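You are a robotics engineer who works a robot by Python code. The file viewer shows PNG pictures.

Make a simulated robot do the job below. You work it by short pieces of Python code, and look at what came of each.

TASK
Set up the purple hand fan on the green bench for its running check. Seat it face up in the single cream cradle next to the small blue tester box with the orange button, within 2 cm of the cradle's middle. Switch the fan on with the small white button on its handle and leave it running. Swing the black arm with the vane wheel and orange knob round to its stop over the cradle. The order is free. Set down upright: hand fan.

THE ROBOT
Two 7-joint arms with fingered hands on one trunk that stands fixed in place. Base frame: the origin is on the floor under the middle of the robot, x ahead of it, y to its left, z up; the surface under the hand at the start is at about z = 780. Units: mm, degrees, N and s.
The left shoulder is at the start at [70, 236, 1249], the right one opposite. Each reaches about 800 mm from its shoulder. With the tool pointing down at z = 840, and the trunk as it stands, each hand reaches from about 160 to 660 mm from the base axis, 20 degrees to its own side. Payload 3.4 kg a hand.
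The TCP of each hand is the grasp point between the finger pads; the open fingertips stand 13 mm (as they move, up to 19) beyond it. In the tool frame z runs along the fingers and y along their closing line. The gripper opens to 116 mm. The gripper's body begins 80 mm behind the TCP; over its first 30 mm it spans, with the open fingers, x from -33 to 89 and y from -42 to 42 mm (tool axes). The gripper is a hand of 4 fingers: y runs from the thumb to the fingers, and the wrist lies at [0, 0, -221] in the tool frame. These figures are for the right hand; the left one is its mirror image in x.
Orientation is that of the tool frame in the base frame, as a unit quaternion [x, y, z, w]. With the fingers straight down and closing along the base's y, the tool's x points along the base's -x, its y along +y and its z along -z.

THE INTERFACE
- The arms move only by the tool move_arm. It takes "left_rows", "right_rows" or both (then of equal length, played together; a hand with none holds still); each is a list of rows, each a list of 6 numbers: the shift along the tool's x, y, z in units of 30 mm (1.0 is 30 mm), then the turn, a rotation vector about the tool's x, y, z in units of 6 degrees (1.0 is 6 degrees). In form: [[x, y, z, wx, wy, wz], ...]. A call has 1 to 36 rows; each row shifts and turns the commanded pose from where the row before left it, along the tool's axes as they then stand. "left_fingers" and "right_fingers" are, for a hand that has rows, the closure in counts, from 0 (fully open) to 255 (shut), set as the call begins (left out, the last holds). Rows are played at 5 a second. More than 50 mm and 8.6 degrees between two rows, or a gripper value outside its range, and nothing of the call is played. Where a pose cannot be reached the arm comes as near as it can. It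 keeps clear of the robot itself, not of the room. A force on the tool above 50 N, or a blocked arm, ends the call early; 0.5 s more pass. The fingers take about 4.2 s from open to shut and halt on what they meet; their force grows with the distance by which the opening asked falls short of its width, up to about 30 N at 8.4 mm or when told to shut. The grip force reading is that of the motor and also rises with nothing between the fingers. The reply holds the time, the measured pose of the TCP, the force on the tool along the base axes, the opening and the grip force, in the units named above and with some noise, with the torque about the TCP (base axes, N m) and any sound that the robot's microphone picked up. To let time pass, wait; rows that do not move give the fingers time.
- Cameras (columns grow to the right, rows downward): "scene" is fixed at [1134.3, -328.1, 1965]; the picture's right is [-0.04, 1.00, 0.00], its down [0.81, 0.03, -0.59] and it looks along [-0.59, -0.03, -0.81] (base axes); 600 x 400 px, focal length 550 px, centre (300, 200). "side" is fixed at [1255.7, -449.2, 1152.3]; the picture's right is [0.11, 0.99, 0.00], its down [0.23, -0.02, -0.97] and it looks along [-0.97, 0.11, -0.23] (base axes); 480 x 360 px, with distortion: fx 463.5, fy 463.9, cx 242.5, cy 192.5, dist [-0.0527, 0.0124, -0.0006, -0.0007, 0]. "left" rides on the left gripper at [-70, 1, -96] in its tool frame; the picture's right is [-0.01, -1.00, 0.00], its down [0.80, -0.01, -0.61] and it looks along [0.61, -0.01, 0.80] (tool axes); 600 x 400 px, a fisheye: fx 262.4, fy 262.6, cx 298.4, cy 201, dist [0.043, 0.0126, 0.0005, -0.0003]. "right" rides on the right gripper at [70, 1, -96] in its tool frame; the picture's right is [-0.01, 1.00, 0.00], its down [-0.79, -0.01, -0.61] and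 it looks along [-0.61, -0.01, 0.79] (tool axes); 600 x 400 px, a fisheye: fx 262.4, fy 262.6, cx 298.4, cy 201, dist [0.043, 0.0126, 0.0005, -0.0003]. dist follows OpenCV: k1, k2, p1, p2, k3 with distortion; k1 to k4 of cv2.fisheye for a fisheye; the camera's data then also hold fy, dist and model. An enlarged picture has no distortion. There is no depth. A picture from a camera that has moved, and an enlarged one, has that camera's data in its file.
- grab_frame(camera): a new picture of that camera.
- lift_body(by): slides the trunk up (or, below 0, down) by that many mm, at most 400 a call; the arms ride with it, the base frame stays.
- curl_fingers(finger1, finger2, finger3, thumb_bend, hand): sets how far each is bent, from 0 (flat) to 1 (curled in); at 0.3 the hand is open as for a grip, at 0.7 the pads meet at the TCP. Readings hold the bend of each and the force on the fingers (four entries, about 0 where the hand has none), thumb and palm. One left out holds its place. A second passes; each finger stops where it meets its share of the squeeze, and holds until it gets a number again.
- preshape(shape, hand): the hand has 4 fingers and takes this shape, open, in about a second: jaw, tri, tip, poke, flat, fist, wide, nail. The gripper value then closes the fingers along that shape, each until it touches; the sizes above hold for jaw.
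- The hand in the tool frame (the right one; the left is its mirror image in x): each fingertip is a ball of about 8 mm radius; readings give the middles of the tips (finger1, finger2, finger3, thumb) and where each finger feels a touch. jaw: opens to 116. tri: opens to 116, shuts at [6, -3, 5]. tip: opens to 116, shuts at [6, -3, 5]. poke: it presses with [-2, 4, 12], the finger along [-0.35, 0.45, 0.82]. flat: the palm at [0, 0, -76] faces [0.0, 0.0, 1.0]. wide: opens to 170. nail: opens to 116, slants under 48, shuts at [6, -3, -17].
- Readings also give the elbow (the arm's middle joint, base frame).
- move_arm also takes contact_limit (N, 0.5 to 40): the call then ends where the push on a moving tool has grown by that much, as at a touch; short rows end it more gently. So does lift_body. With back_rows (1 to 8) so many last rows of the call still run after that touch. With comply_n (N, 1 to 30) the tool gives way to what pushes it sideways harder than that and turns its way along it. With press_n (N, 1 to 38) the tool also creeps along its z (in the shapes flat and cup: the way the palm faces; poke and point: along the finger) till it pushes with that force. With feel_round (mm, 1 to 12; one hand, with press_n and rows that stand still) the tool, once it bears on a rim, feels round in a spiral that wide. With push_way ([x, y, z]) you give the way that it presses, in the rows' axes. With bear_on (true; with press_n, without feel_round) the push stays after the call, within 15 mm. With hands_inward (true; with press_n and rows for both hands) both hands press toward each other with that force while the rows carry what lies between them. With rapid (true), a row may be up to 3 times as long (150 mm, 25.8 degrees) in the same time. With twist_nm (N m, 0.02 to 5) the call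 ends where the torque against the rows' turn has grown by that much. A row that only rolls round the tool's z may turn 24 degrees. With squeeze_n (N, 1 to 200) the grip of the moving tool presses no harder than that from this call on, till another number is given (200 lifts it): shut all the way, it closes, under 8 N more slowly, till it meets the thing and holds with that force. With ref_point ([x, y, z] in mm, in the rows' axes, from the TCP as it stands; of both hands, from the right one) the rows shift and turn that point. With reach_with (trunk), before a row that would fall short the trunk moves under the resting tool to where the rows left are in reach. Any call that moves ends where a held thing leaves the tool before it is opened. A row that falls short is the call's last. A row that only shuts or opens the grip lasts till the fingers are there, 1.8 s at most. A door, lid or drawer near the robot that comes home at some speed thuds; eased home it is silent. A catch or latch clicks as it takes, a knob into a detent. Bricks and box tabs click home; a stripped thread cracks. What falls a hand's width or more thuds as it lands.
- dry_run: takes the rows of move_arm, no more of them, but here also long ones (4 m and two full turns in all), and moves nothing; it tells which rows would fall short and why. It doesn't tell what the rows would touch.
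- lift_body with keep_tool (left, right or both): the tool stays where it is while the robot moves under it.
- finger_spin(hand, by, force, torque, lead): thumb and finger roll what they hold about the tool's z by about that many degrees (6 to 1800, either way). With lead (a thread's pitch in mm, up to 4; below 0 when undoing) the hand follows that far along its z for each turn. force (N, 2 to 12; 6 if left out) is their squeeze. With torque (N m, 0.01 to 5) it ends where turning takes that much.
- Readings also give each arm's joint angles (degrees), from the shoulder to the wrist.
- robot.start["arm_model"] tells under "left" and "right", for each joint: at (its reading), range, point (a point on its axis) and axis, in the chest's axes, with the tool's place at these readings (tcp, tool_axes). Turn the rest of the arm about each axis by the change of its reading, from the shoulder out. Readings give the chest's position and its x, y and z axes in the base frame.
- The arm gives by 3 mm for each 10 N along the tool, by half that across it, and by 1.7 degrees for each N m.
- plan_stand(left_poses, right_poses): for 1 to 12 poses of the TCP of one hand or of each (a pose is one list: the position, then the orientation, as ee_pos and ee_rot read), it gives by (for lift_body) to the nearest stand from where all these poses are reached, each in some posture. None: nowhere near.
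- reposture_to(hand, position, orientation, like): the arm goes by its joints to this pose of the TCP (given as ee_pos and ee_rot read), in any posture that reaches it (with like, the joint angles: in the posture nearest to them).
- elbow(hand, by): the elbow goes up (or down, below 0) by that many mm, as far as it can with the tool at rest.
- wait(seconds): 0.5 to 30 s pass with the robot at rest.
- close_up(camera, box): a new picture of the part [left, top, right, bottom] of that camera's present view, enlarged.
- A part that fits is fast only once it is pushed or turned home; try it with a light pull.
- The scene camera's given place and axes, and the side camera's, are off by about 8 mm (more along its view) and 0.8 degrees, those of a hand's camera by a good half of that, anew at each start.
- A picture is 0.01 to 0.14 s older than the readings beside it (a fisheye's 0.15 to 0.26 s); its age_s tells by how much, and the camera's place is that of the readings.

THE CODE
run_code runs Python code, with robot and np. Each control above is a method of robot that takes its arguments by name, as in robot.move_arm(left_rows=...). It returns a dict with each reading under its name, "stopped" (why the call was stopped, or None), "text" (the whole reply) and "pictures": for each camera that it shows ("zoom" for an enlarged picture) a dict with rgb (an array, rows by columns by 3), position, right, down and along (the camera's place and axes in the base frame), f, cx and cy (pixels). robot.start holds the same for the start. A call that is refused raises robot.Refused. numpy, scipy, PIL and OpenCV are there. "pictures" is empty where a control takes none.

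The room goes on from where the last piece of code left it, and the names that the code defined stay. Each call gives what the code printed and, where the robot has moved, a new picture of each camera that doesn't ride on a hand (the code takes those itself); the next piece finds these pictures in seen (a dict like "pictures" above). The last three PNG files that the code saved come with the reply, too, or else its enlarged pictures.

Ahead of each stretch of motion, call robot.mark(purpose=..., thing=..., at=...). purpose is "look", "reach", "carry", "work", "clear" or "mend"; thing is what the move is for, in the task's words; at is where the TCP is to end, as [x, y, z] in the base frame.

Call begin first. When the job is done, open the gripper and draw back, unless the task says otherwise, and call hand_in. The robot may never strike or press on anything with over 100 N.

Request:
begin()

```text
The code runs in /workdir/runs/start0.
time_s: 0.0
left_ee_pos: [484.0, -37.8, 1150.7]
left_ee_rot: [0.0, 1.0, -0.001, -0.001]
left_contact_force: [-1.0, -0.2, -0.1]
left_moment: [-0.05, -0.01, 0.01]
left_finger_gap: 115.7
left_grip_force: 0.0
left_shape: jaw
left_bend: [0.3, 0.3, 0.3, 0.3]
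left_finger forces: [0.0, 0.0, 0.0, 0.0, 0.0, 0.1]
left_fingertips: [[-19.3, 66.2, 4.8], [18.6, 66.3, 5.7], [19.4, -65.8, 4.8], [-19.0, -66.3, 4.8]]
left_joint angles: [96.3, 2.6, -75.1, 69.1, -89.5, 106.3, -22.6]
left_elbow: [340.3, 221.1, 1287.6]
right_ee_pos: [376.7, -427.2, 1135.0]
right_ee_rot: [0.002, 1.0, 0.001, 0.0]
right_contact_force: [-1.1, -0.1, 0.8]
right_moment: [0.01, 0.02, 0.03]
right_finger_gap: 116.1
right_grip_force: 0.0
right_shape: jaw
right_bend: [0.3, 0.3, 0.3, 0.3]
right_finger forces: [0.0, 0.0, 0.0, 0.0, 0.0, 0.0]
right_fingertips: [[18.4, 65.9, 5.1], [-19.8, 66.3, 5.6], [-19.4, -65.7, 5.2], [18.8, -65.7, 5.0]]
right_joint angles: [17.0, 93.7, 0.4, 111.2, -80.1, 104.8, 112.1]
right_elbow: [91.6, -506.1, 1276.2]
trunk travel left (down, up): [-756.0, 184.0]
chest position: [3.7, -2.3, 1249.2]
chest axes: [[1.0, 0.0, -0.0025], [0.0, 1.0, 0.0018], [0.0025, -0.0018, 1.0]]
at 0 s; pictures: scene, side
```

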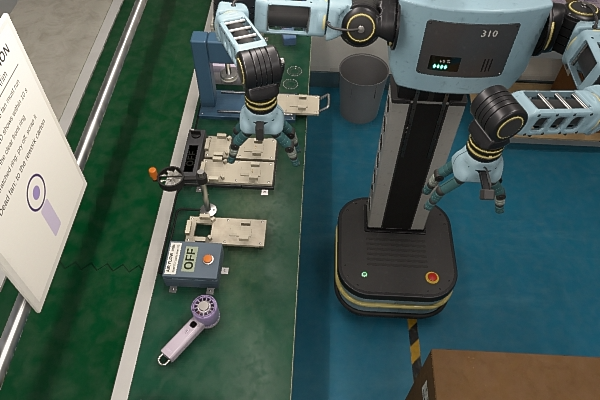

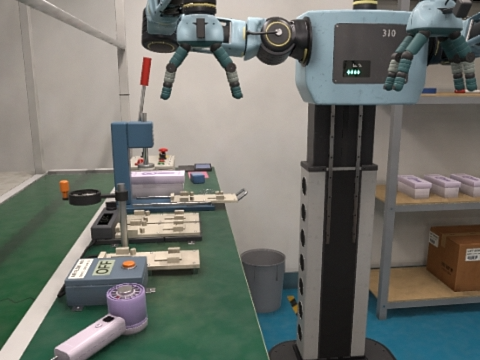

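```python
from PIL import Image
import numpy as np, json
print(robot.start.keys())
for k,v in robot.start['pictures'].items():
    print(k,{a:b for a,b in v.items() if a!='rgb'})
def cu(cam,box,name):
    r=robot.close_up(camera=cam,box=box)
    p=r['pictures']['zoom']
    Image.fromarray(p['rgb']).save(name)
    print(name,p['rgb'].shape,{a:b for a,b in p.items() if a!='rgb'})
    return p
z1=cu('scene',[140,270,260,380],'z1.png')
z2=cu('scene',[135,150,285,270],'z2.png')
z3=cu('side',[30,160,230,360],'z3.png')
```

```text
dict_keys(['stopped', 'text', 'time_s', 'left_ee_pos', 'left_ee_rot', 'left_contact_force', 'left_moment', 'left_finger_gap', 'left_grip_force', 'left_shape', 'left_bend', 'left_finger forces', 'left_fingertips', 'left_joint angles', 'left_elbow', 'right_ee_pos', 'right_ee_rot', 'right_contact_force', 'right_moment', 'right_finger_gap', 'right_grip_force', 'right_shape', 'right_bend', 'right_finger forces', 'right_fingertips', 'right_joint angles', 'right_elbow', 'trunk travel left (down, up)', 'chest position', 'chest axes', 'pictures', 'arm_model'])
scene {'position': array([1134.3, -328.1, 1965. ]), 'right': array([-0.0429,  0.9991,  0.    ]), 'down': array([ 0.8071,  0.0346, -0.5894]), 'along': array([-0.5889, -0.0253, -0.8078]), 'f': 549.5, 'cx': 300.0, 'cy': 200.0, 'age_s': 0.081}
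right {'position': array([ 306.9, -427.3, 1231.5]), 'right': array([0.0114, 0.9999, 0.001 ]), 'down': array([ 0.7958, -0.0097,  0.6056]), 'along': array([ 0.6055, -0.0062, -0.7958]), 'f': 262.4, 'cx': 298.4, 'cy': 201.0, 'fy': 262.6, 'dist': array([ 0.043 ,  0.0126,  0.0005, -0.0003]), 'model': 'fisheye', 'age_s': 0.214}
left {'position': array([ 553.1,  -37.9, 1246.2]), 'right': array([ 8.3e-03, -1.0e+00,  3.0e-04]), 'down': array([-0.7943, -0.0064,  0.6075]), 'along': array([-0.6075, -0.0053, -0.7943]), 'f': 262.4, 'cx': 298.4, 'cy': 201.0, 'fy': 262.6, 'dist': array([ 0.043 ,  0.0126,  0.0005, -0.0003]), 'model': 'fisheye', 'age_s': 0.203}
side {'position': array([1255.7, -449.2, 1152.3]), 'right': array([0.1089, 0.9941, 0.    ]), 'down': array([ 0.2274, -0.0249, -0.9735]), 'along': array([-0.9677,  0.106 , -0.2288]), 'f': 463.5, 'cx': 242.5, 'cy': 192.5, 'fy': 463.9, 'dist': array([-0.0527,  0.0124, -0.0006, -0.0007,  0.    ]), 'model': 'radial', 'age_s': 0.111}
z1.png (400, 600, 3) {'position': array([1134.3, -328.1, 1965. ]), 'right': array([-0.0429,  0.9991,  0.    ]), 'down': array([ 0.8071,  0.0346, -0.5894]), 'along': array([-0.5889, -0.0253, -0.8078]), 'f': 1998.2, 'cx': 663.6, 'cy': -254.5, 'age_s': 0.081}
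z2.png (400, 600, 3) {'position': array([1134.3, -328.1, 1965. ]), 'right': array([-0.0429,  0.9991,  0.    ]), 'down': array([ 0.8071,  0.0346, -0.5894]), 'along': array([-0.5889, -0.0253, -0.8078]), 'f': 1831.7, 'cx': 600.0, 'cy': 166.7, 'age_s': 0.081}
z3.png (358, 480, 3) {'position': array([1255.7, -449.2, 1152.3]), 'right': array([0.1089, 0.9941, 0.    ]), 'down': array([ 0.2274, -0.0249, -0.9735]), 'along': array([-0.9677,  0.106 , -0.2288]), 'f': 818.1, 'cx': 441.6, 'cy': 57.7, 'age_s': 0.111}
at 0 s; pictures: z1.png, z2.png, z3.png
```

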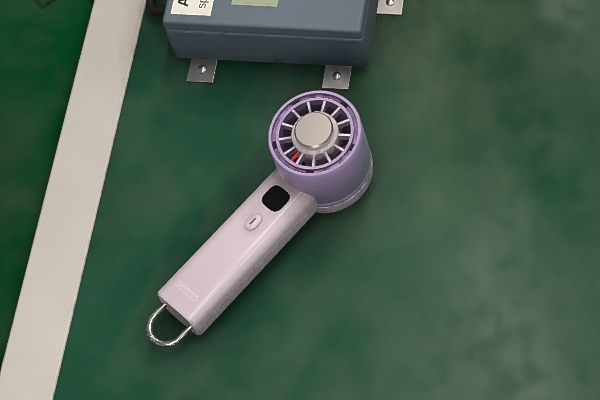

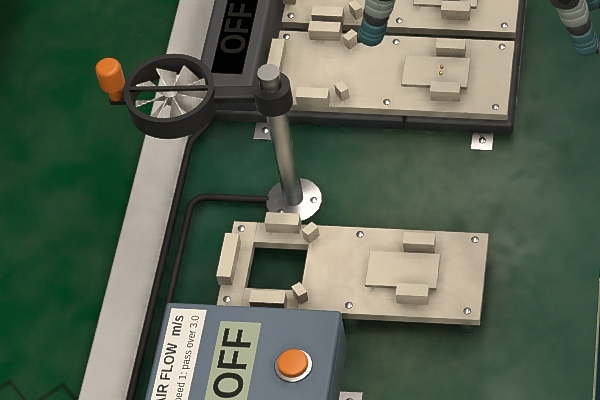

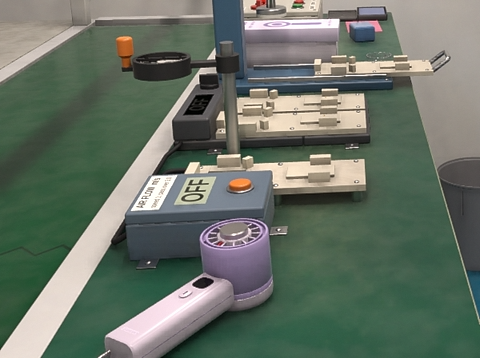

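```python
z4=cu('scene',[175,195,275,262],'z1.png')
z5=cu('side',[100,230,210,290],'z2.png')
r=robot.grab_frame(camera='right')
Image.fromarray(r['pictures']['right']['rgb']).resize((1200,800),Image.LANCZOS).save('z3.png')
R0=r['pictures']['right']
```

```text
z1.png (400, 600, 3) {'position': array([1134.3, -328.1, 1965. ]), 'right': array([-0.0429,  0.9991,  0.    ]), 'down': array([ 0.8071,  0.0346, -0.5894]), 'along': array([-0.5889, -0.0253, -0.8078]), 'f': 3280.6, 'cx': 747.8, 'cy': 29.9, 'age_s': 0.081}
z2.png (358, 480, 3) {'position': array([1255.7, -449.2, 1152.3]), 'right': array([0.1089, 0.9941, 0.    ]), 'down': array([ 0.2274, -0.0249, -0.9735]), 'along': array([-0.9677,  0.106 , -0.2288]), 'f': 2005.2, 'cx': 620.5, 'cy': -114.3, 'age_s': 0.111}
at 0 s; pictures: z1.png, z2.png, z3.png
```

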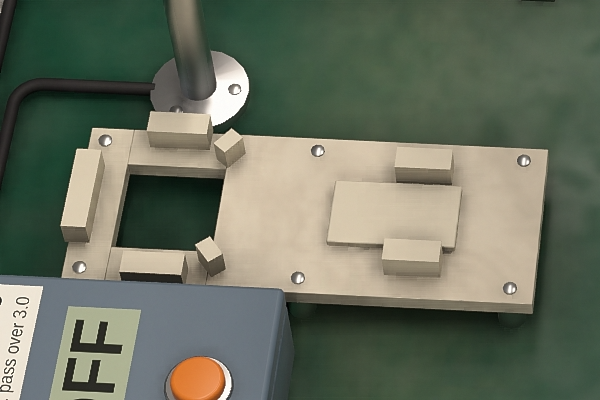

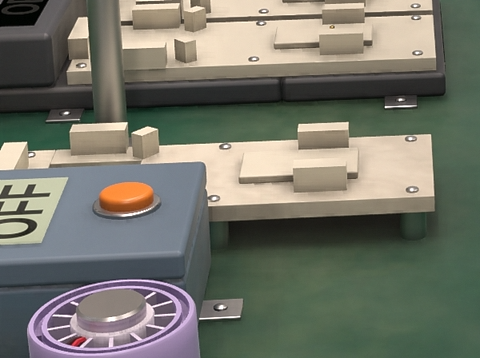

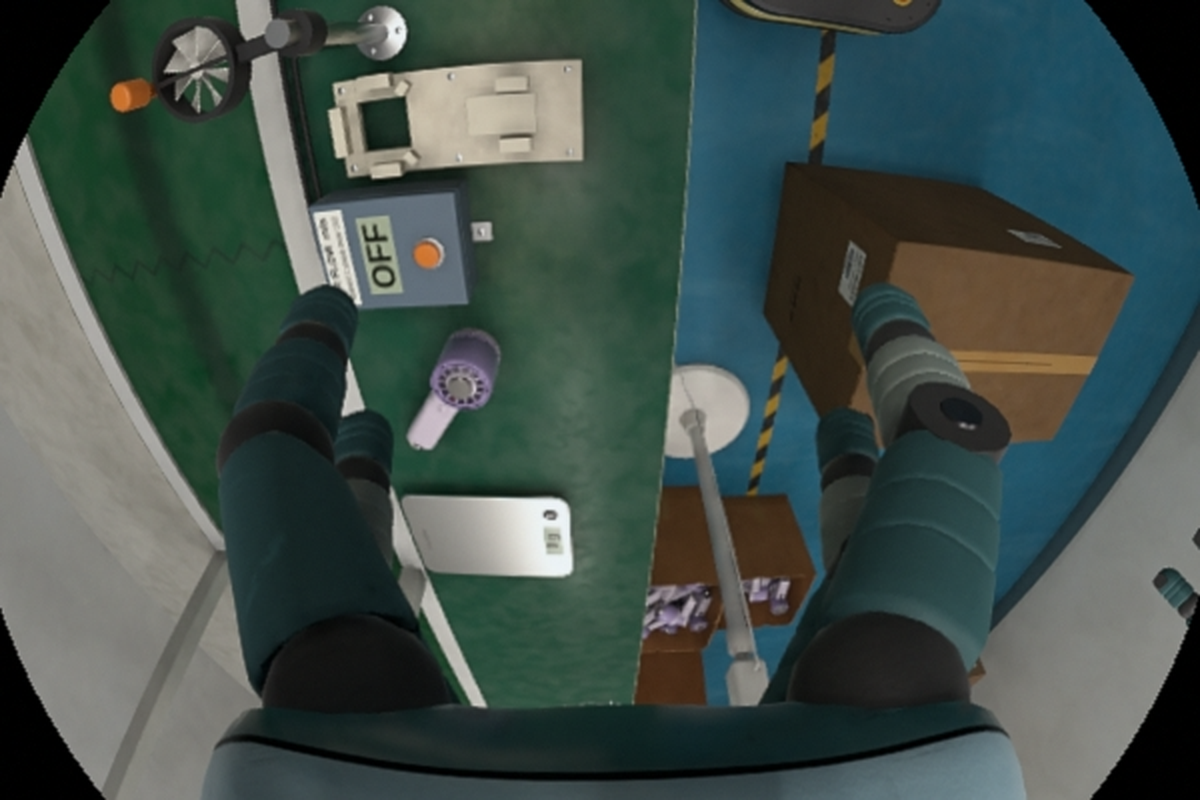

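```python
z6=cu('scene',[0,10,130,320],'z1.png')
z7=cu('side',[45,275,160,360],'z2.png')
z8=cu('scene',[140,290,250,370],'z3.png')
print(json.dumps(robot.start['arm_model'],default=lambda o:np.array(o).tolist()))
```

```text
z1.png (400, 600, 3) {'position': array([1134.3, -328.1, 1965. ]), 'right': array([-0.0429,  0.9991,  0.    ]), 'down': array([ 0.8071,  0.0346, -0.5894]), 'along': array([-0.5889, -0.0253, -0.8078]), 'f': 709.0, 'cx': 387.1, 'cy': 245.2, 'age_s': 0.081}
z2.png (358, 480, 3) {'position': array([1255.7, -449.2, 1152.3]), 'right': array([0.1089, 0.9941, 0.    ]), 'down': array([ 0.2274, -0.0249, -0.9735]), 'along': array([-0.9677,  0.106 , -0.2288]), 'f': 1888.8, 'cx': 817.0, 'cy': -336.1, 'age_s': 0.111}
z3.png (400, 600, 3) {'position': array([1134.3, -328.1, 1965. ]), 'right': array([-0.0429,  0.9991,  0.    ]), 'down': array([ 0.8071,  0.0346, -0.5894]), 'along': array([-0.5889, -0.0253, -0.8078]), 'f': 2747.5, 'cx': 825.0, 'cy': -450.0, 'age_s': 0.081}
{"left": {"at": [96.31, 2.58, -75.07, 69.09, -89.49, 106.33, -22.6], "range": [[-66.0, 170.0], [-23.0, 147.0], [-147.0, 147.0], [2.0, 144.0], [-164.0, 164.0], [-115.0, 115.0], [-172.0, 172.0]], "point": [[66.9, 171.4, 0.0], [66.9, 238.3, -0.2], [148.3, 242.0, 9.0], [338.8, 223.0, 38.1], [400.9, 148.1, 66.1], [476.8, -34.5, 125.0], [477.0, -34.7, 70.0]], "axis": [[0.0, -1.0, 0.0018], [-0.1124, 0.0018, 0.9937], [-0.9927, -0.0452, -0.1122], [0.1201, -0.259, -0.9584], [-0.3677, 0.8851, -0.2853], [0.9232, 0.3843, 0.0025], [-0.004, 0.0031, 1.0]], "slides": [false, false, false, false, false, false, false], "tcp": [477.7, -35.2, -96.4], "tool_axes": [[-1.0, 0.0, -0.004], [0.0, 1.0, -0.0031], [0.004, -0.0031, -1.0]]}, "right": {"at": [17.0, 93.74, 0.42, 111.23, -80.1, 104.79, 112.06], "range": [[-66.0, 170.0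], [-23.0, 147.0], [-147.0, 147.0], [2.0, 144.0], [-164.0, 164.0], [-115.0, 115.0], [-172.0, 172.0]], "point": [[66.9, -167.0, 0.6], [66.9, -233.9, 0.7], [65.3, -315.7, 5.9], [89.0, -506.7, 26.9], [185.3, -498.2, 56.8], [370.2, -423.5, 110.0], [370.4, -423.6, 55.0]], "axis": [[0.0, -1.0, 0.0018], [-0.9556, -0.0005, -0.2947], [-0.0192, -0.9978, 0.0642], [-0.3011, 0.067, 0.9512], [0.8957, 0.3622, 0.258], [-0.3742, 0.9274, -0.003], [0.0037, -0.0018, -1.0]], "slides": [false, false, false, false, false, false, false], "tcp": [371.0, -423.8, -111.4], "tool_axes": [[-1.0, 0.0015, -0.0037], [0.0015, 1.0, -0.0018], [0.0037, -0.0018, -1.0]]}}
at 0 s; pictures: z1.png, z2.png, z3.png
```

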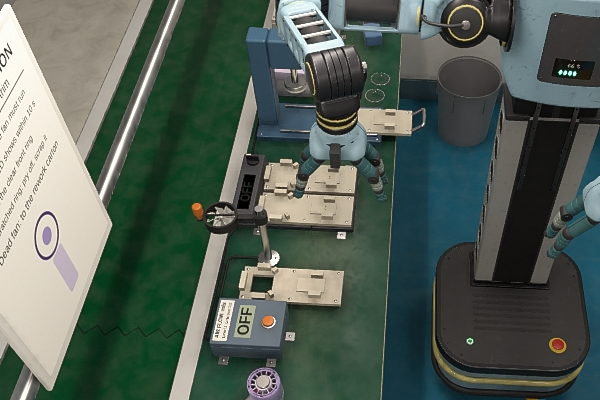

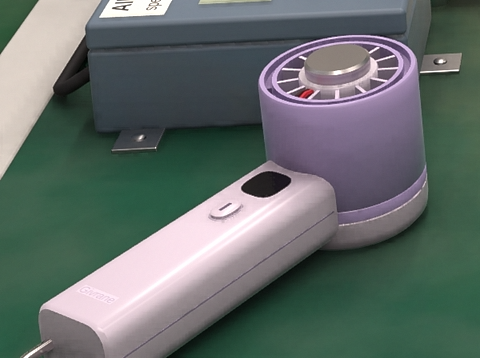

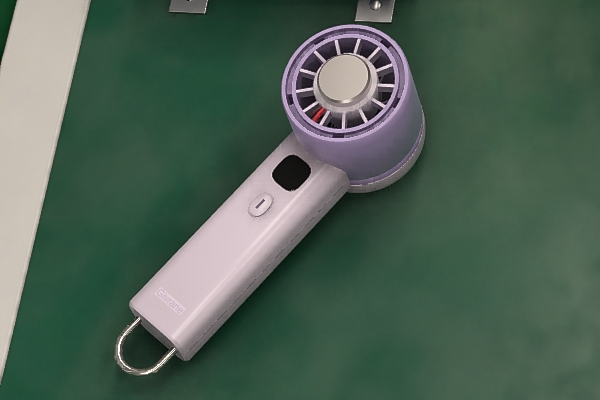

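```python
r1=cu('right',[155,15,305,105],'z1.png')
r2=cu('right',[185,155,275,230],'z2.png')
r3=cu('right',[45,0,215,80],'z3.png')
for n in ['z1','z2','z3']:
    Image.open(n+'.png').resize((1200,800),Image.LANCZOS).save(n+'.png')
```

```text
z1.png (600, 600, 3) {'position': array([ 306.9, -427.3, 1231.5]), 'right': array([0.0114, 0.9999, 0.001 ]), 'down': array([ 0.7958, -0.0097,  0.6056]), 'along': array([ 0.6055, -0.0062, -0.7958]), 'f': 810.5, 'cx': 576.0, 'cy': 827.5, 'age_s': 0.214}
z2.png (600, 600, 3) {'position': array([ 306.9, -427.3, 1231.5]), 'right': array([0.0114, 0.9999, 0.001 ]), 'down': array([ 0.7958, -0.0097,  0.6056]), 'along': array([ 0.6055, -0.0062, -0.7958]), 'f': 1614.8, 'cx': 744.3, 'cy': 356.3, 'age_s': 0.214}
z3.png (600, 600, 3) {'position': array([ 306.9, -427.3, 1231.5]), 'right': array([0.0114, 0.9999, 0.001 ]), 'down': array([ 0.7958, -0.0097,  0.6056]), 'along': array([ 0.6055, -0.0062, -0.7958]), 'f': 334.3, 'cx': 716.7, 'cy': 716.7, 'age_s': 0.214}
at 0 s; pictures: z1.png, z2.png, z3.png
```

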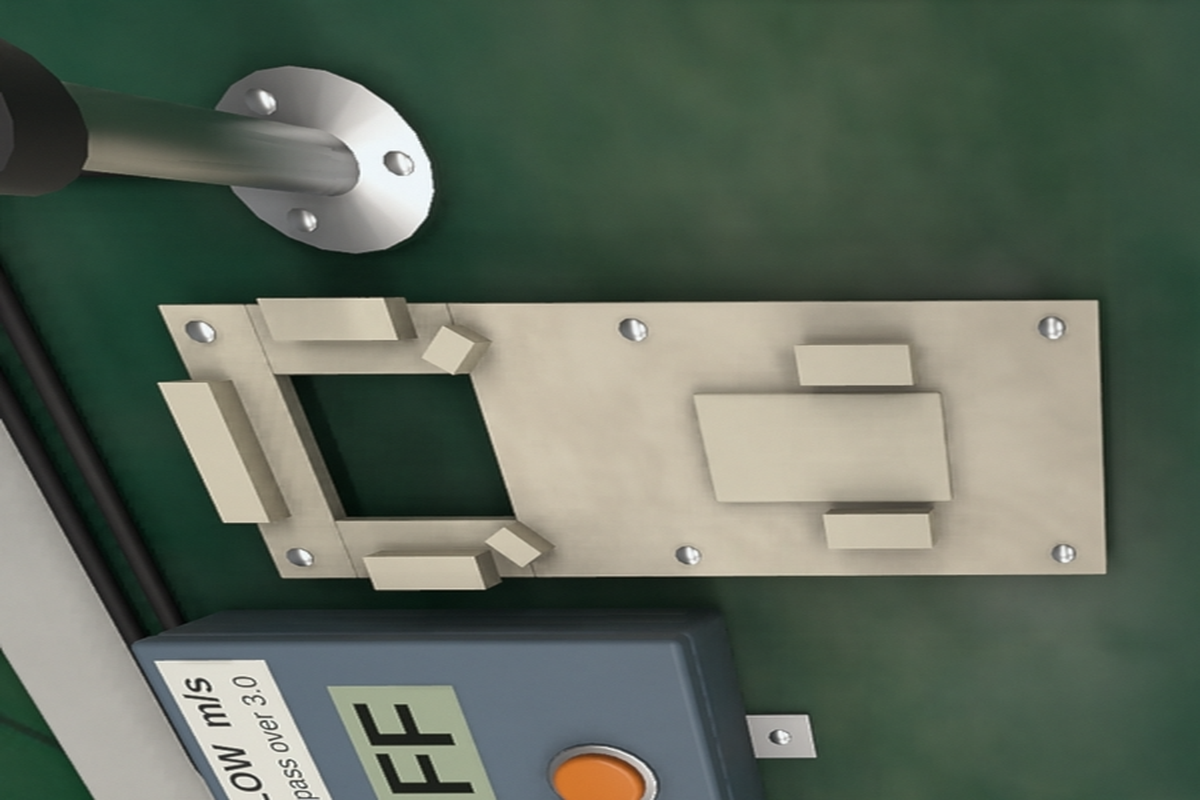

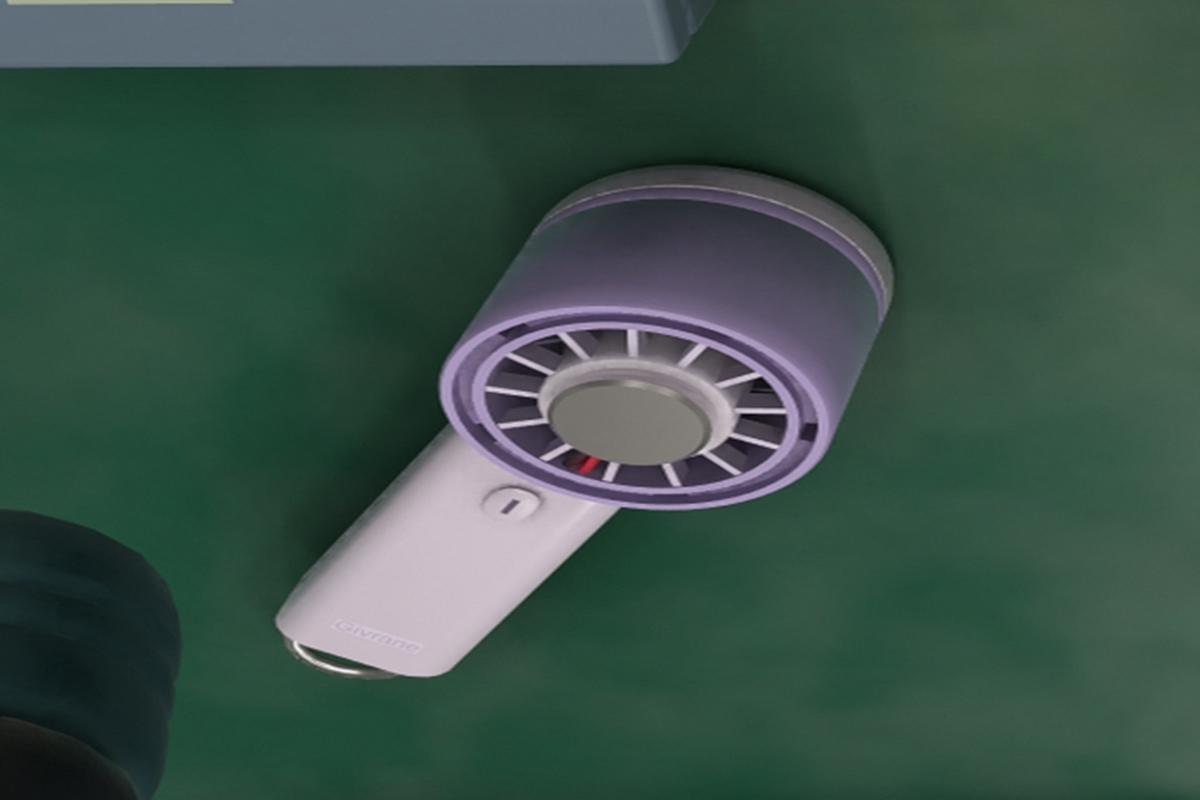

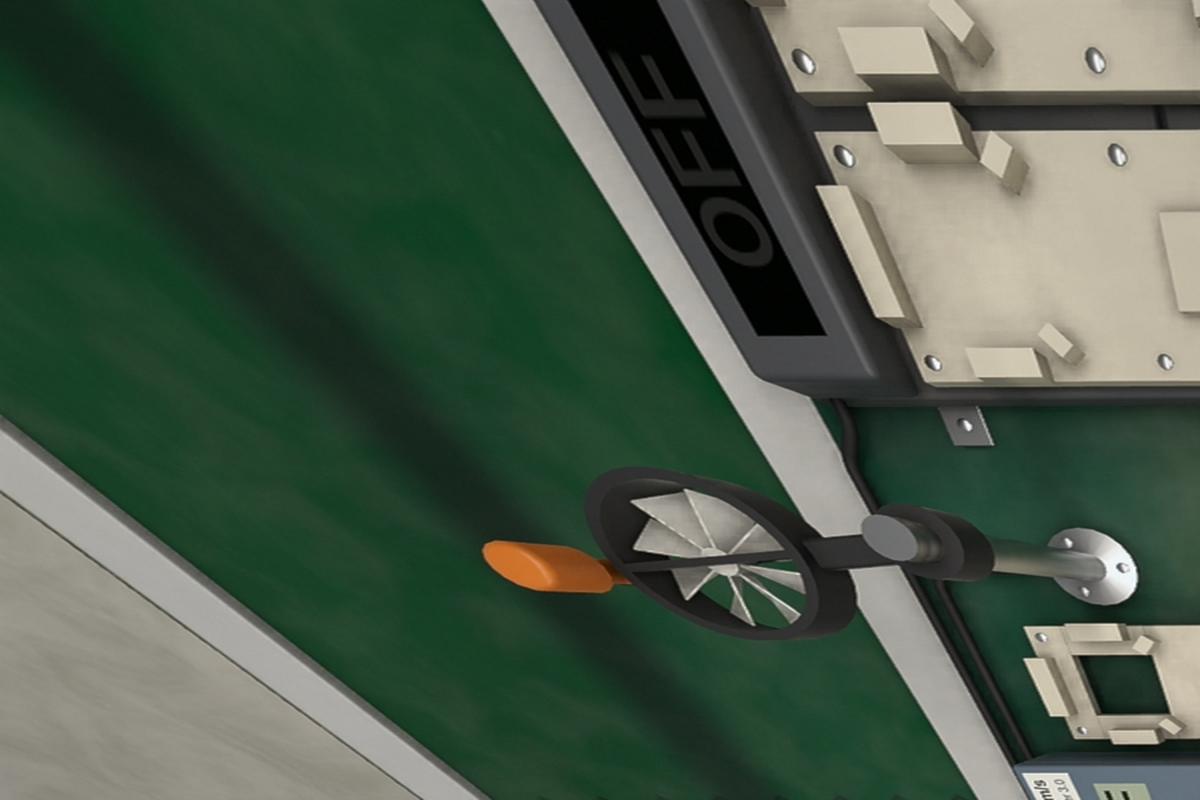

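```python
from scipy.spatial.transform import Rotation as Rot
from scipy.optimize import least_squares
def ray(p,u,v):
    d=p['along']+p['right']*(u-p['cx'])/p['f']+p['down']*(v-p['cy'])/p.get('fy',p['f'])
    return np.array(p['position'],float),d/np.linalg.norm(d)
def tri(rs):
    A=np.zeros((3,3));b=np.zeros(3)
    for o,d in rs:
        M=np.eye(3)-np.outer(d,d);A+=M;b+=M@o
    x=np.linalg.solve(A,b)
    return x,[round(float(np.linalg.norm(np.cross(x-o,d))),1) for o,d in rs]
def atz(r,z):
    o,d=r; return o+d*(z-o[2])/d[2]
S=lambda U,V:(U/2,V*.75)
obs={
'A':{'scene':ray(z4,105,140),'right':ray(r1,*S(200,331))},
'B':{'scene':ray(z4,318,150),'right':ray(r1,*S(633,329)),'side':ray(z5,225,146)},
'C':{'scene':ray(z4,523,160),'right':ray(r1,*S(1051,327)),'side':ray(z5,410,139)},
'D':{'scene':ray(z4,79,267),'right':ray(r1,*S(300,557))},
'E':{'scene':ray(z4,297,277),'right':ray(r1,*S(688,555)),'side':ray(z5,213,198)},
'F':{'scene':ray(z4,510,288),'right':ray(r1,*S(1063,553)),'side':ray(z5,412,189)},
'post_screw':{'scene':ray(z4,235,89),'right':ray(r1,*S(398,162))},
'tab':{'side':ray(z5,221,307),'right':ray(r1,*S(780,736))},
'hub':{'scene':ray(z8,343,78),'right':ray(r2,*S(627,425)),'side':ray(z7,337,57)},
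'btn':{'scene':ray(z8,260,204),'right':ray(r2,*S(511,506)),'side':ray(z7,226,208)},
'logo':{'scene':ray(z8,171,302),'right':ray(r2,*S(377,637)),'side':ray(z7,97,294)},
}
np.set_printoptions(precision=1,suppress=True)
for k,v in obs.items(): print(k,*tri(list(v.values())))
z9=cu('scene',[140,155,225,225],'z1.png')
z10=cu('side',[50,170,140,230],'z2.png')
r4=cu('right',[50,0,170,65],'z3.png')
for n in ['z1','z2','z3']:
    im=Image.open(n+'.png'); im.resize((im.width*2,im.height*2),Image.LANCZOS).save(n+'.png')
```

```text
A [ 319.5 -654.2  749. ] [3.1, 3.1]
B [ 330.6 -542.7  797. ] [20.6, 12.8, 12.5]
C [ 331.6 -452.9  797.4] [21.3, 13.6, 12.3]
D [ 392.1 -651.8  757. ] [2.0, 2.0]
E [ 396.8 -543.3  796.6] [19.3, 11.7, 12.9]
F [ 397.8 -452.9  797.1] [20.1, 12.6, 13.0]
post_screw [ 271.4 -604.2  721.7] [1.3, 1.3]
tab [ 455.4 -531.5  783.9] [0.4, 0.4]
hub [ 599.3 -560.5  841.2] [14.5, 9.0, 12.5]
btn [ 646.7 -594.7  808.8] [14.6, 8.3, 12.5]
logo [ 692.2 -627.3  805.9] [14.2, 7.8, 12.4]
z1.png (400, 600, 3) {'position': array([1134.3, -328.1, 1965. ]), 'right': array([-0.,  1.,  0.]), 'down': array([ 0.8,  0. , -0.6]), 'along': array([-0.6, -0. , -0.8]), 'f': 3140.0, 'cx': 971.4, 'cy': 257.1, 'age_s': 0.081}
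z2.png (358, 480, 3) {'position': array([1255.7, -449.2, 1152.3]), 'right': array([0.1, 1. , 0. ]), 'down': array([ 0.2, -0. , -1. ]), 'along': array([-1. ,  0.1, -0.2]), 'f': 2433.9, 'cx': 1019.3, 'cy': 139.1, 'age_s': 0.111}
z3.png (600, 600, 3) {'position': array([ 306.9, -427.3, 1231.5]), 'right': array([0., 1., 0.]), 'down': array([ 0.8, -0. ,  0.6]), 'along': array([ 0.6, -0. , -0.8]), 'f': 382.0, 'cx': 819.1, 'cy': 819.1, 'age_s': 0.214}
at 0 s; pictures: z1.png, z2.png, z3.png
```

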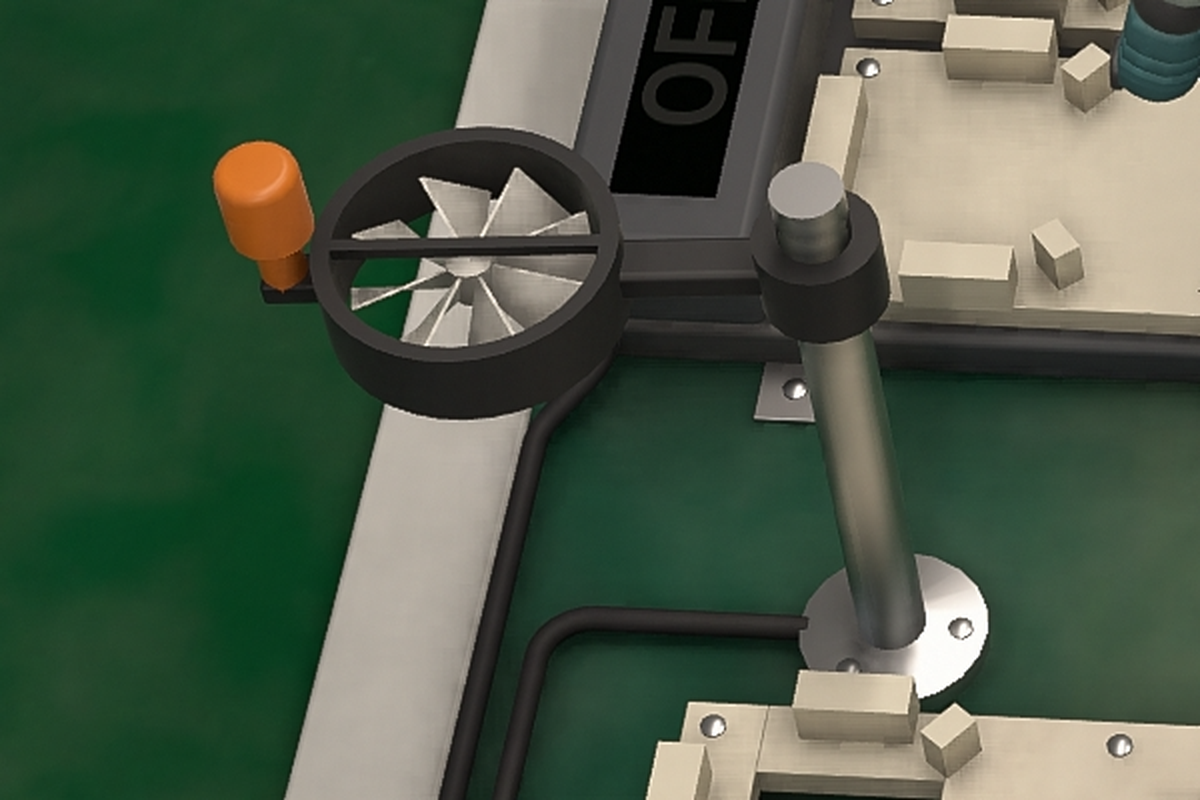

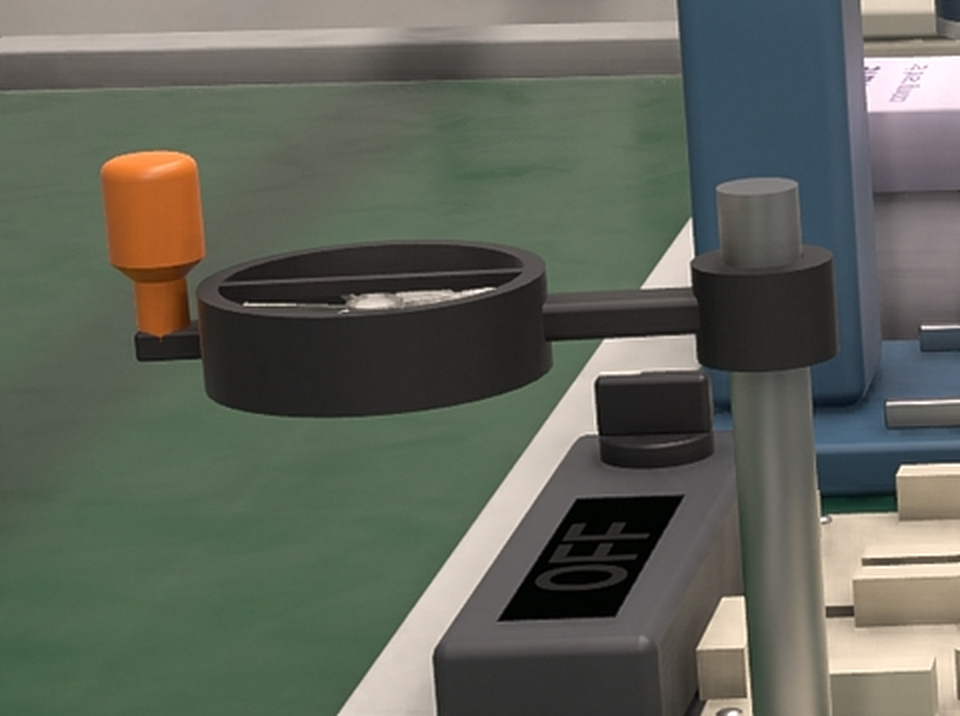

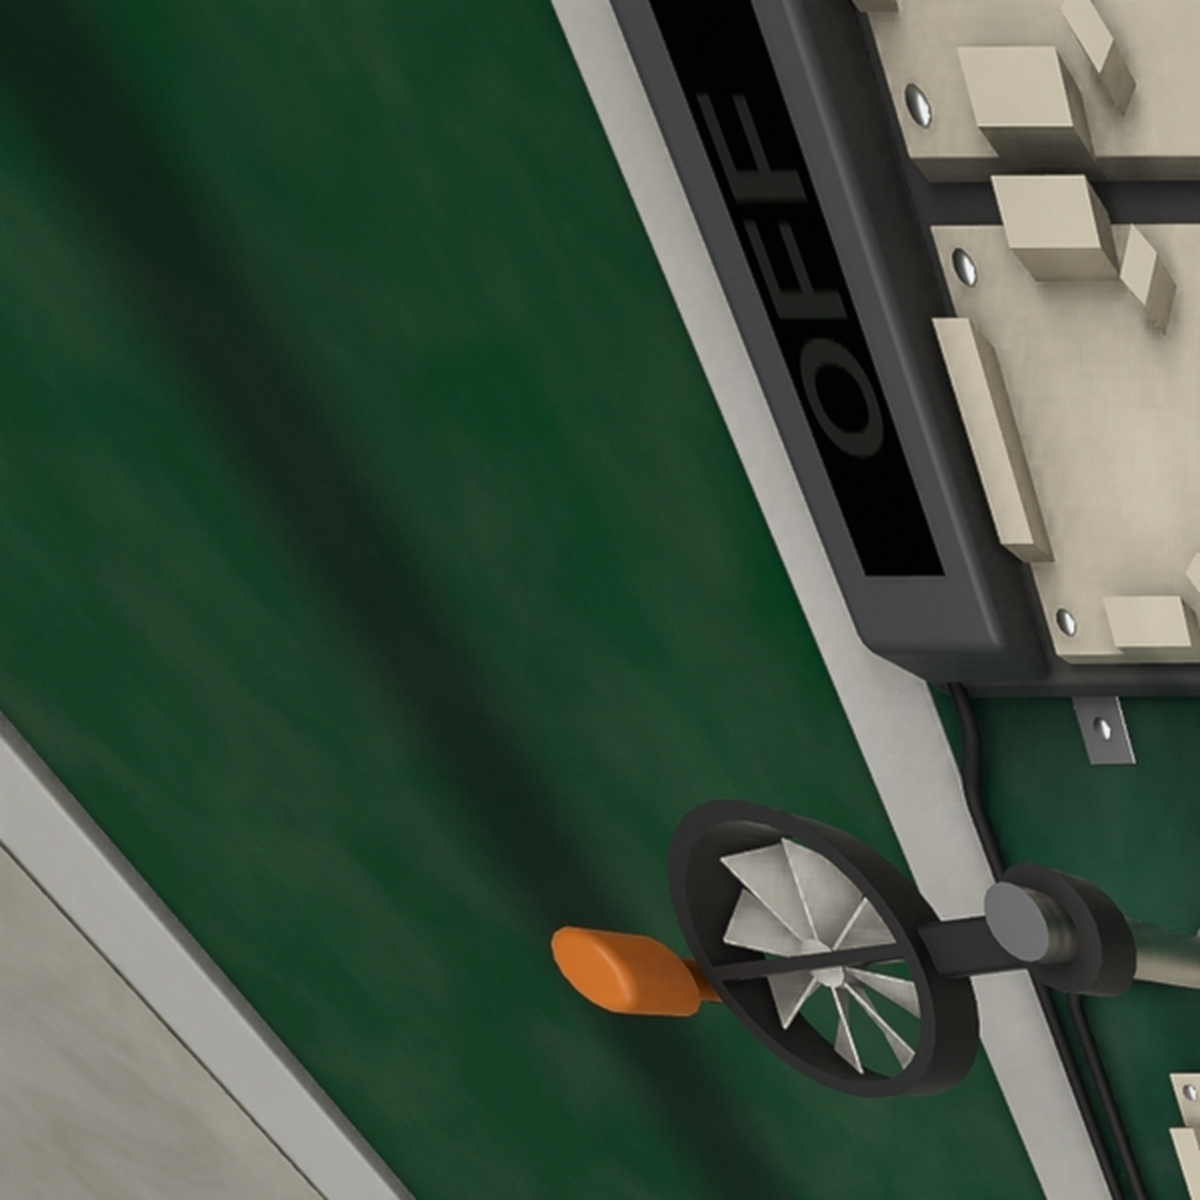

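```python
st=robot.start
def proj(p,X):
    d=np.array(X)-p['position']; z=d@p['along']
    return np.array([p['cx']+p['f']*(d@p['right'])/z,p['cy']+p.get('fy',p['f'])*(d@p['down'])/z])
tips={}
for h in ['left','right']:
    Rm=Rot.from_quat(st[h+'_ee_rot']); tips[h]=Rm.apply(np.array(st[h+'_fingertips']))+np.array(st[h+'_ee_pos'])
c1=cu('scene',[215,115,315,180],'z1.png')
c2=cu('scene',[415,160,515,225],'z2.png')
c3=cu('side',[150,45,255,115],'z3.png')
c4=cu('side',[378,35,480,105],'z4.png')
from PIL import ImageDraw
W=Image.new('RGB',(1200,800))
for i,(p,h) in enumerate([(c1,'right'),(c2,'left'),(c3,'right'),(c4,'left')]):
    im=Image.fromarray(p['rgb']);d=ImageDraw.Draw(im)
    for j,t in enumerate(tips[h]):
        u,v=proj(p,t);d.ellipse([u-2,v-2,u+2,v+2],fill='red');d.text((u+4,v),str(j),fill='yellow');print(i,j,t,round(u),round(v))
    W.paste(im,((i%2)*600,(i//2)*400))
import os
for n in ['z1','z2','z3','z4']: os.remove(n+'.png')
W.save('w.png')
```

```text
z1.png (400, 600, 3) {'position': array([1134.3, -328.1, 1965. ]), 'right': array([-0.,  1.,  0.]), 'down': array([ 0.8,  0. , -0.6]), 'along': array([-0.6, -0. , -0.8]), 'f': 3297.0, 'cx': 510.0, 'cy': 515.0, 'age_s': 0.081}
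z2.png (400, 600, 3) {'position': array([1134.3, -328.1, 1965. ]), 'right': array([-0.,  1.,  0.]), 'down': array([ 0.8,  0. , -0.6]), 'along': array([-0.6, -0. , -0.8]), 'f': 3297.0, 'cx': -690.0, 'cy': 245.0, 'age_s': 0.081}
z3.png (358, 480, 3) {'position': array([1255.7, -449.2, 1152.3]), 'right': array([0.1, 1. , 0. ]), 'down': array([ 0.2, -0. , -1. ]), 'along': array([-1. ,  0.1, -0.2]), 'f': 2105.0, 'cx': 422.6, 'cy': 691.9, 'age_s': 0.111}
z4.png (358, 480, 3) {'position': array([1255.7, -449.2, 1152.3]), 'right': array([0.1, 1. , 0. ]), 'down': array([ 0.2, -0. , -1. ]), 'along': array([-1. ,  0.1, -0.2]), 'f': 2103.2, 'cx': -619.3, 'cy': 742.4, 'age_s': 0.111}
0 0 [ 358.6 -361.2 1130. ] 511 122
0 1 [ 396.8 -361.  1129.5] 506 206
0 2 [ 395.8 -493.  1129.7] 116 191
0 3 [ 357.6 -492.8 1129.9] 129 108
1 0 [ 503.3   28.4 1145.7] 543 200
1 1 [ 465.4   28.5 1144.9] 522 106
1 2 [ 464.6 -103.6 1146.1] 104 88
1 3 [ 503.  -104.1 1146. ] 115 184
2 0 [ 358.6 -361.2 1130. ] 398 252
2 1 [ 396.8 -361.  1129.5] 408 255
2 2 [ 395.8 -493.  1129.7] 76 256
2 3 [ 357.6 -492.8 1129.9] 81 253
3 0 [ 503.3   28.4 1145.7] 440 266
3 1 [ 465.4   28.5 1144.9] 381 268
3 2 [ 464.6 -103.6 1146.1] 54 265
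3 3 [ 503.  -104.1 1146. ] 97 266
at 0 s; pictures: w.png
```

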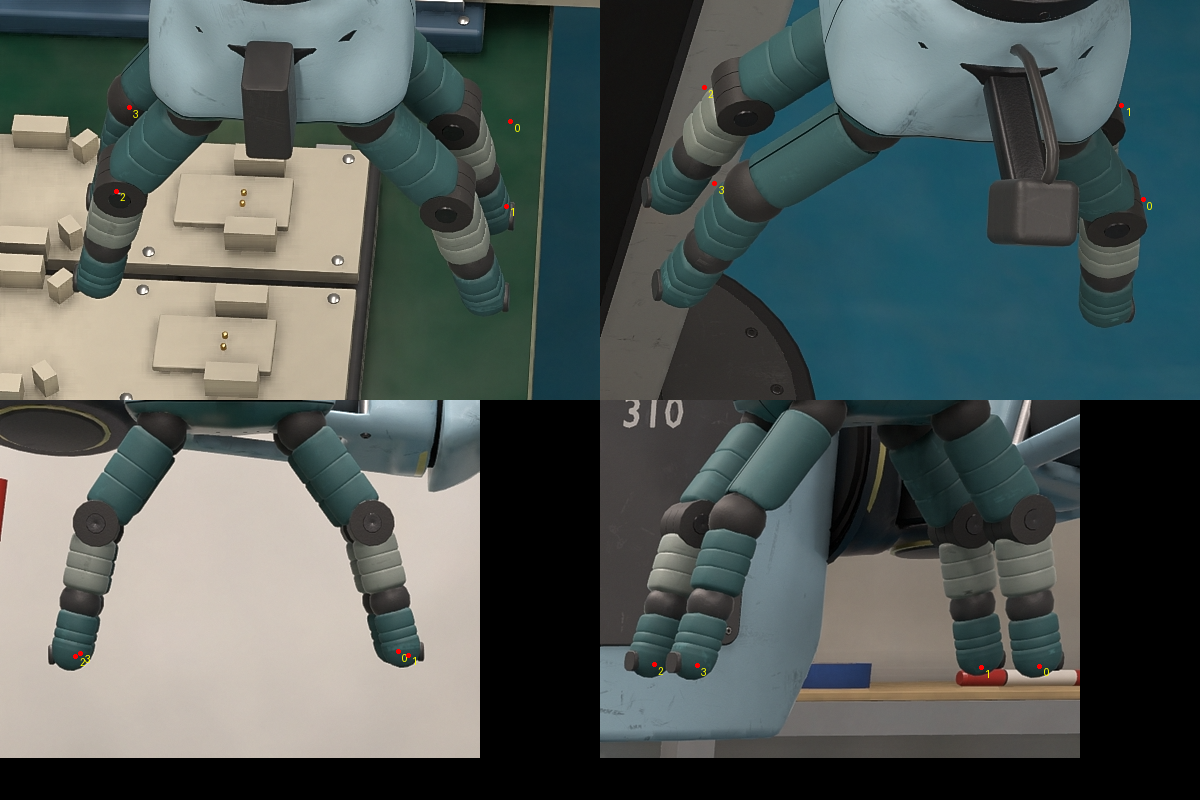

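```python
obs['knob']={'scene':ray(z9,257/2,170/2),'side':ray(z10,149/2,160/2),'right':ray(r4,583/2,965/2)}
obs['post']={'scene':ray(z9,806/2,190/2),'side':ray(z10,757/2,186/2),'right':ray(r4,1016/2,921/2)}
known=[('scene',ray(c1,483,293),tips['right'][1]),('scene',ray(c1,490,210),tips['right'][0]),('scene',ray(c1,99,276),tips['right'][2]),
('scene',ray(c2,506,302),tips['left'][0]),('scene',ray(c2,70,190),tips['left'][2]),('scene',ray(c2,84,284),tips['left'][3]),
('side',ray(c3,402,247),tips['right'][1]),('side',ray(c3,73,251),tips['right'][2]),
('side',ray(c4,437,257),tips['left'][0]),('side',ray(c4,379,255),tips['left'][1]),('side',ray(c4,52,257),tips['left'][2]),('side',ray(c4,95,258),tips['left'][3])]
cams=['scene','side','right']; names=list(obs)
def cor(c,r,P):
    i=cams.index(c); o,d=r
    return o+P[6*i:6*i+3],Rot.from_rotvec(np.radians(P[6*i+3:6*i+6])).apply(d)
def res(P):
    out=[]
    for i,c in enumerate(cams):
        s=0.55 if c=='right' else 1
        out+=list(P[6*i:6*i+3]/(7*s))+list(P[6*i+3:6*i+6]/(0.6*s))
    X=P[18:].reshape(-1,3)
    for k,x in zip(names,X):
        for c,r in obs[k].items():
            o,d=cor(c,r,P); out+=list(np.cross(x-o,d)/0.5)
    for c,r,x in known:
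        o,d=cor(c,r,P); out+=list(np.cross(x-o,d)/2.0)
    zs=np.array([X[names.index(k)][2] for k in 'ABCDEF']); out+=list((zs-zs.mean())/0.2)
    return np.array(out)
P0=np.r_[np.zeros(18),np.concatenate([tri(list(obs[k].values()))[0] for k in names])]
sol=least_squares(res,P0); P=sol.x
np.set_printoptions(precision=2,suppress=True)
print(sol.cost,P[:18].reshape(3,6))
X=dict(zip(names,P[18:].reshape(-1,3)))
for k in names: print(k,X[k],tri([cor(c,r,P) for c,r in obs[k].items()])[1])
```

```text
8.123695375632217 [[-3.14 -0.24 10.81  0.68  1.08  0.24]
 [-2.81 -2.12  0.78 -0.22 -0.21 -0.28]
 [ 1.2  -1.46 -0.78  0.07  0.06  0.23]]
A [ 318.89 -632.01  803.79] [0.2, 0.2]
B [ 318.99 -538.98  803.82] [0.0, 0.0, 0.0]
C [ 319.25 -449.52  803.77] [0.1, 0.1, 0.0]
D [ 384.81 -632.07  803.78] [0.2, 0.2]
E [ 384.79 -539.34  803.8 ] [0.2, 0.2, 0.0]
F [ 385.   -449.41  803.78] [0.3, 0.3, 0.1]
post_screw [ 277.21 -582.95  788.4 ] [0.0, 0.0]
tab [ 456.34 -531.25  783.44] [0.1, 0.1]
hub [ 584.75 -556.33  846.67] [0.1, 0.0, 0.1]
btn [ 632.57 -590.41  813.83] [0.3, 0.1, 0.2]
logo [ 678.28 -622.89  810.47] [0.3, 0.2, 0.2]
knob [ 286.13 -713.    955.33] [0.4, 0.1, 0.4]
post [ 276.81 -598.64  944.84] [0.2, 0.1, 0.2]
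at 0 s; pictures: none, as the robot has not moved
```

```python
def cr(c,p,u,v): return cor(c,ray(p,u,v),P)
def t2(a,b): return tri([cr('scene',z4,*a),cr('right',r1,*S(*b))])
F={'guide_far':([(396,147),(452,149),(451,169),(395,167)],[(794,345),(909,344),(913,385),(800,386)]),
'guide_near':([(384,238),(441,240),(440,261),(382,259)],[(824,514),(931,514),(934,548),(829,548)]),
'pad':([(335,181),(461,186),(457,248),(327,243)],[(694,394),(940,392),(951,500),(717,501)]),
'hfar':([(149,111),(211,114),(208,133),(147,131)],[(257,298),(385,297),(398,340),(274,341)]),
'hnear':([(123,250),(185,252),(182,273),(120,270)],[(363,556),(476,556),(486,589),(376,589)]),
'end':([(77,149),(101,150),(85,228),(61,227)],[(158,382),(206,381),(268,522),(224,522)]),
'dfar':([(213,141),(232,128),(244,140),(226,153)],[(422,357),(445,325),(476,341),(454,374)]),
'dnear':([(195,243),(210,236),(223,254),(207,262)],[(485,541),(503,527),(541,552),(523,567)]),
'plate':([(92,128),(548,149),(533,304)],[(159,305),(1098,300),(1106,573)]),
'hole':([(128,164),(225,168)],[(273,374),(470,373)])}
FX={}
for k,(a,b) in F.items():
    FX[k]=np.array([t2(i,j)[0] for i,j in zip(a,b)]);print(k,FX[k].tolist() if 0 else FX[k])
for p,n in [(z7,'z1'),(z8,'z2'),(r2,'z3')]:
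    im=Image.fromarray(p['rgb']); im.resize((im.width*2,im.height*2),Image.LANCZOS).save(n+'.png')
```

```text
guide_far [[ 323.13 -503.43  814.79]
 [ 323.05 -479.19  815.13]
 [ 333.78 -478.92  815.56]
 [ 333.9  -503.09  815.32]]
guide_near [[ 370.39 -503.21  815.04]
 [ 370.49 -478.88  815.7 ]
 [ 380.96 -478.68  815.62]
 [ 380.89 -503.14  814.97]]
pad [[ 336.46 -528.88  806.14]
 [ 336.3  -474.58  806.63]
 [ 367.66 -474.01  805.87]
 [ 367.7  -528.93  805.08]]
hfar [[ 310.35 -612.35  814.84]
 [ 310.38 -585.56  815.03]
 [ 321.21 -585.35  816.18]
 [ 321.26 -611.76  815.54]]
hnear [[ 382.54 -612.1   814.93]
 [ 382.6  -585.67  815.69]
 [ 393.17 -585.6   815.99]
 [ 393.   -611.69  815.75]]
end [[ 331.82 -640.49  814.7 ]
 [ 331.64 -630.18  814.56]
 [ 371.95 -630.39  814.53]
 [ 371.9  -640.6   814.31]]
dfar [[ 325.54 -582.07  816.23]
 [ 317.44 -575.25  815.17]
 [ 321.71 -570.13  812.92]
 [ 330.21 -576.48  814.7 ]]
dnear [[ 377.92 -582.22  815.83]
 [ 373.72 -576.8   815.5 ]
 [ 381.73 -570.28  814.43]
 [ 386.38 -575.96  814.64]]
plate [[ 312.09 -638.94  802.58]
 [ 312.33 -439.26  803.12]
 [ 391.76 -439.25  802.36]]
hole [[ 330.5  -620.3   803.2 ]
 [ 330.48 -577.61  803.28]]
at 0 s; pictures: z1.png, z2.png, z3.png
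```

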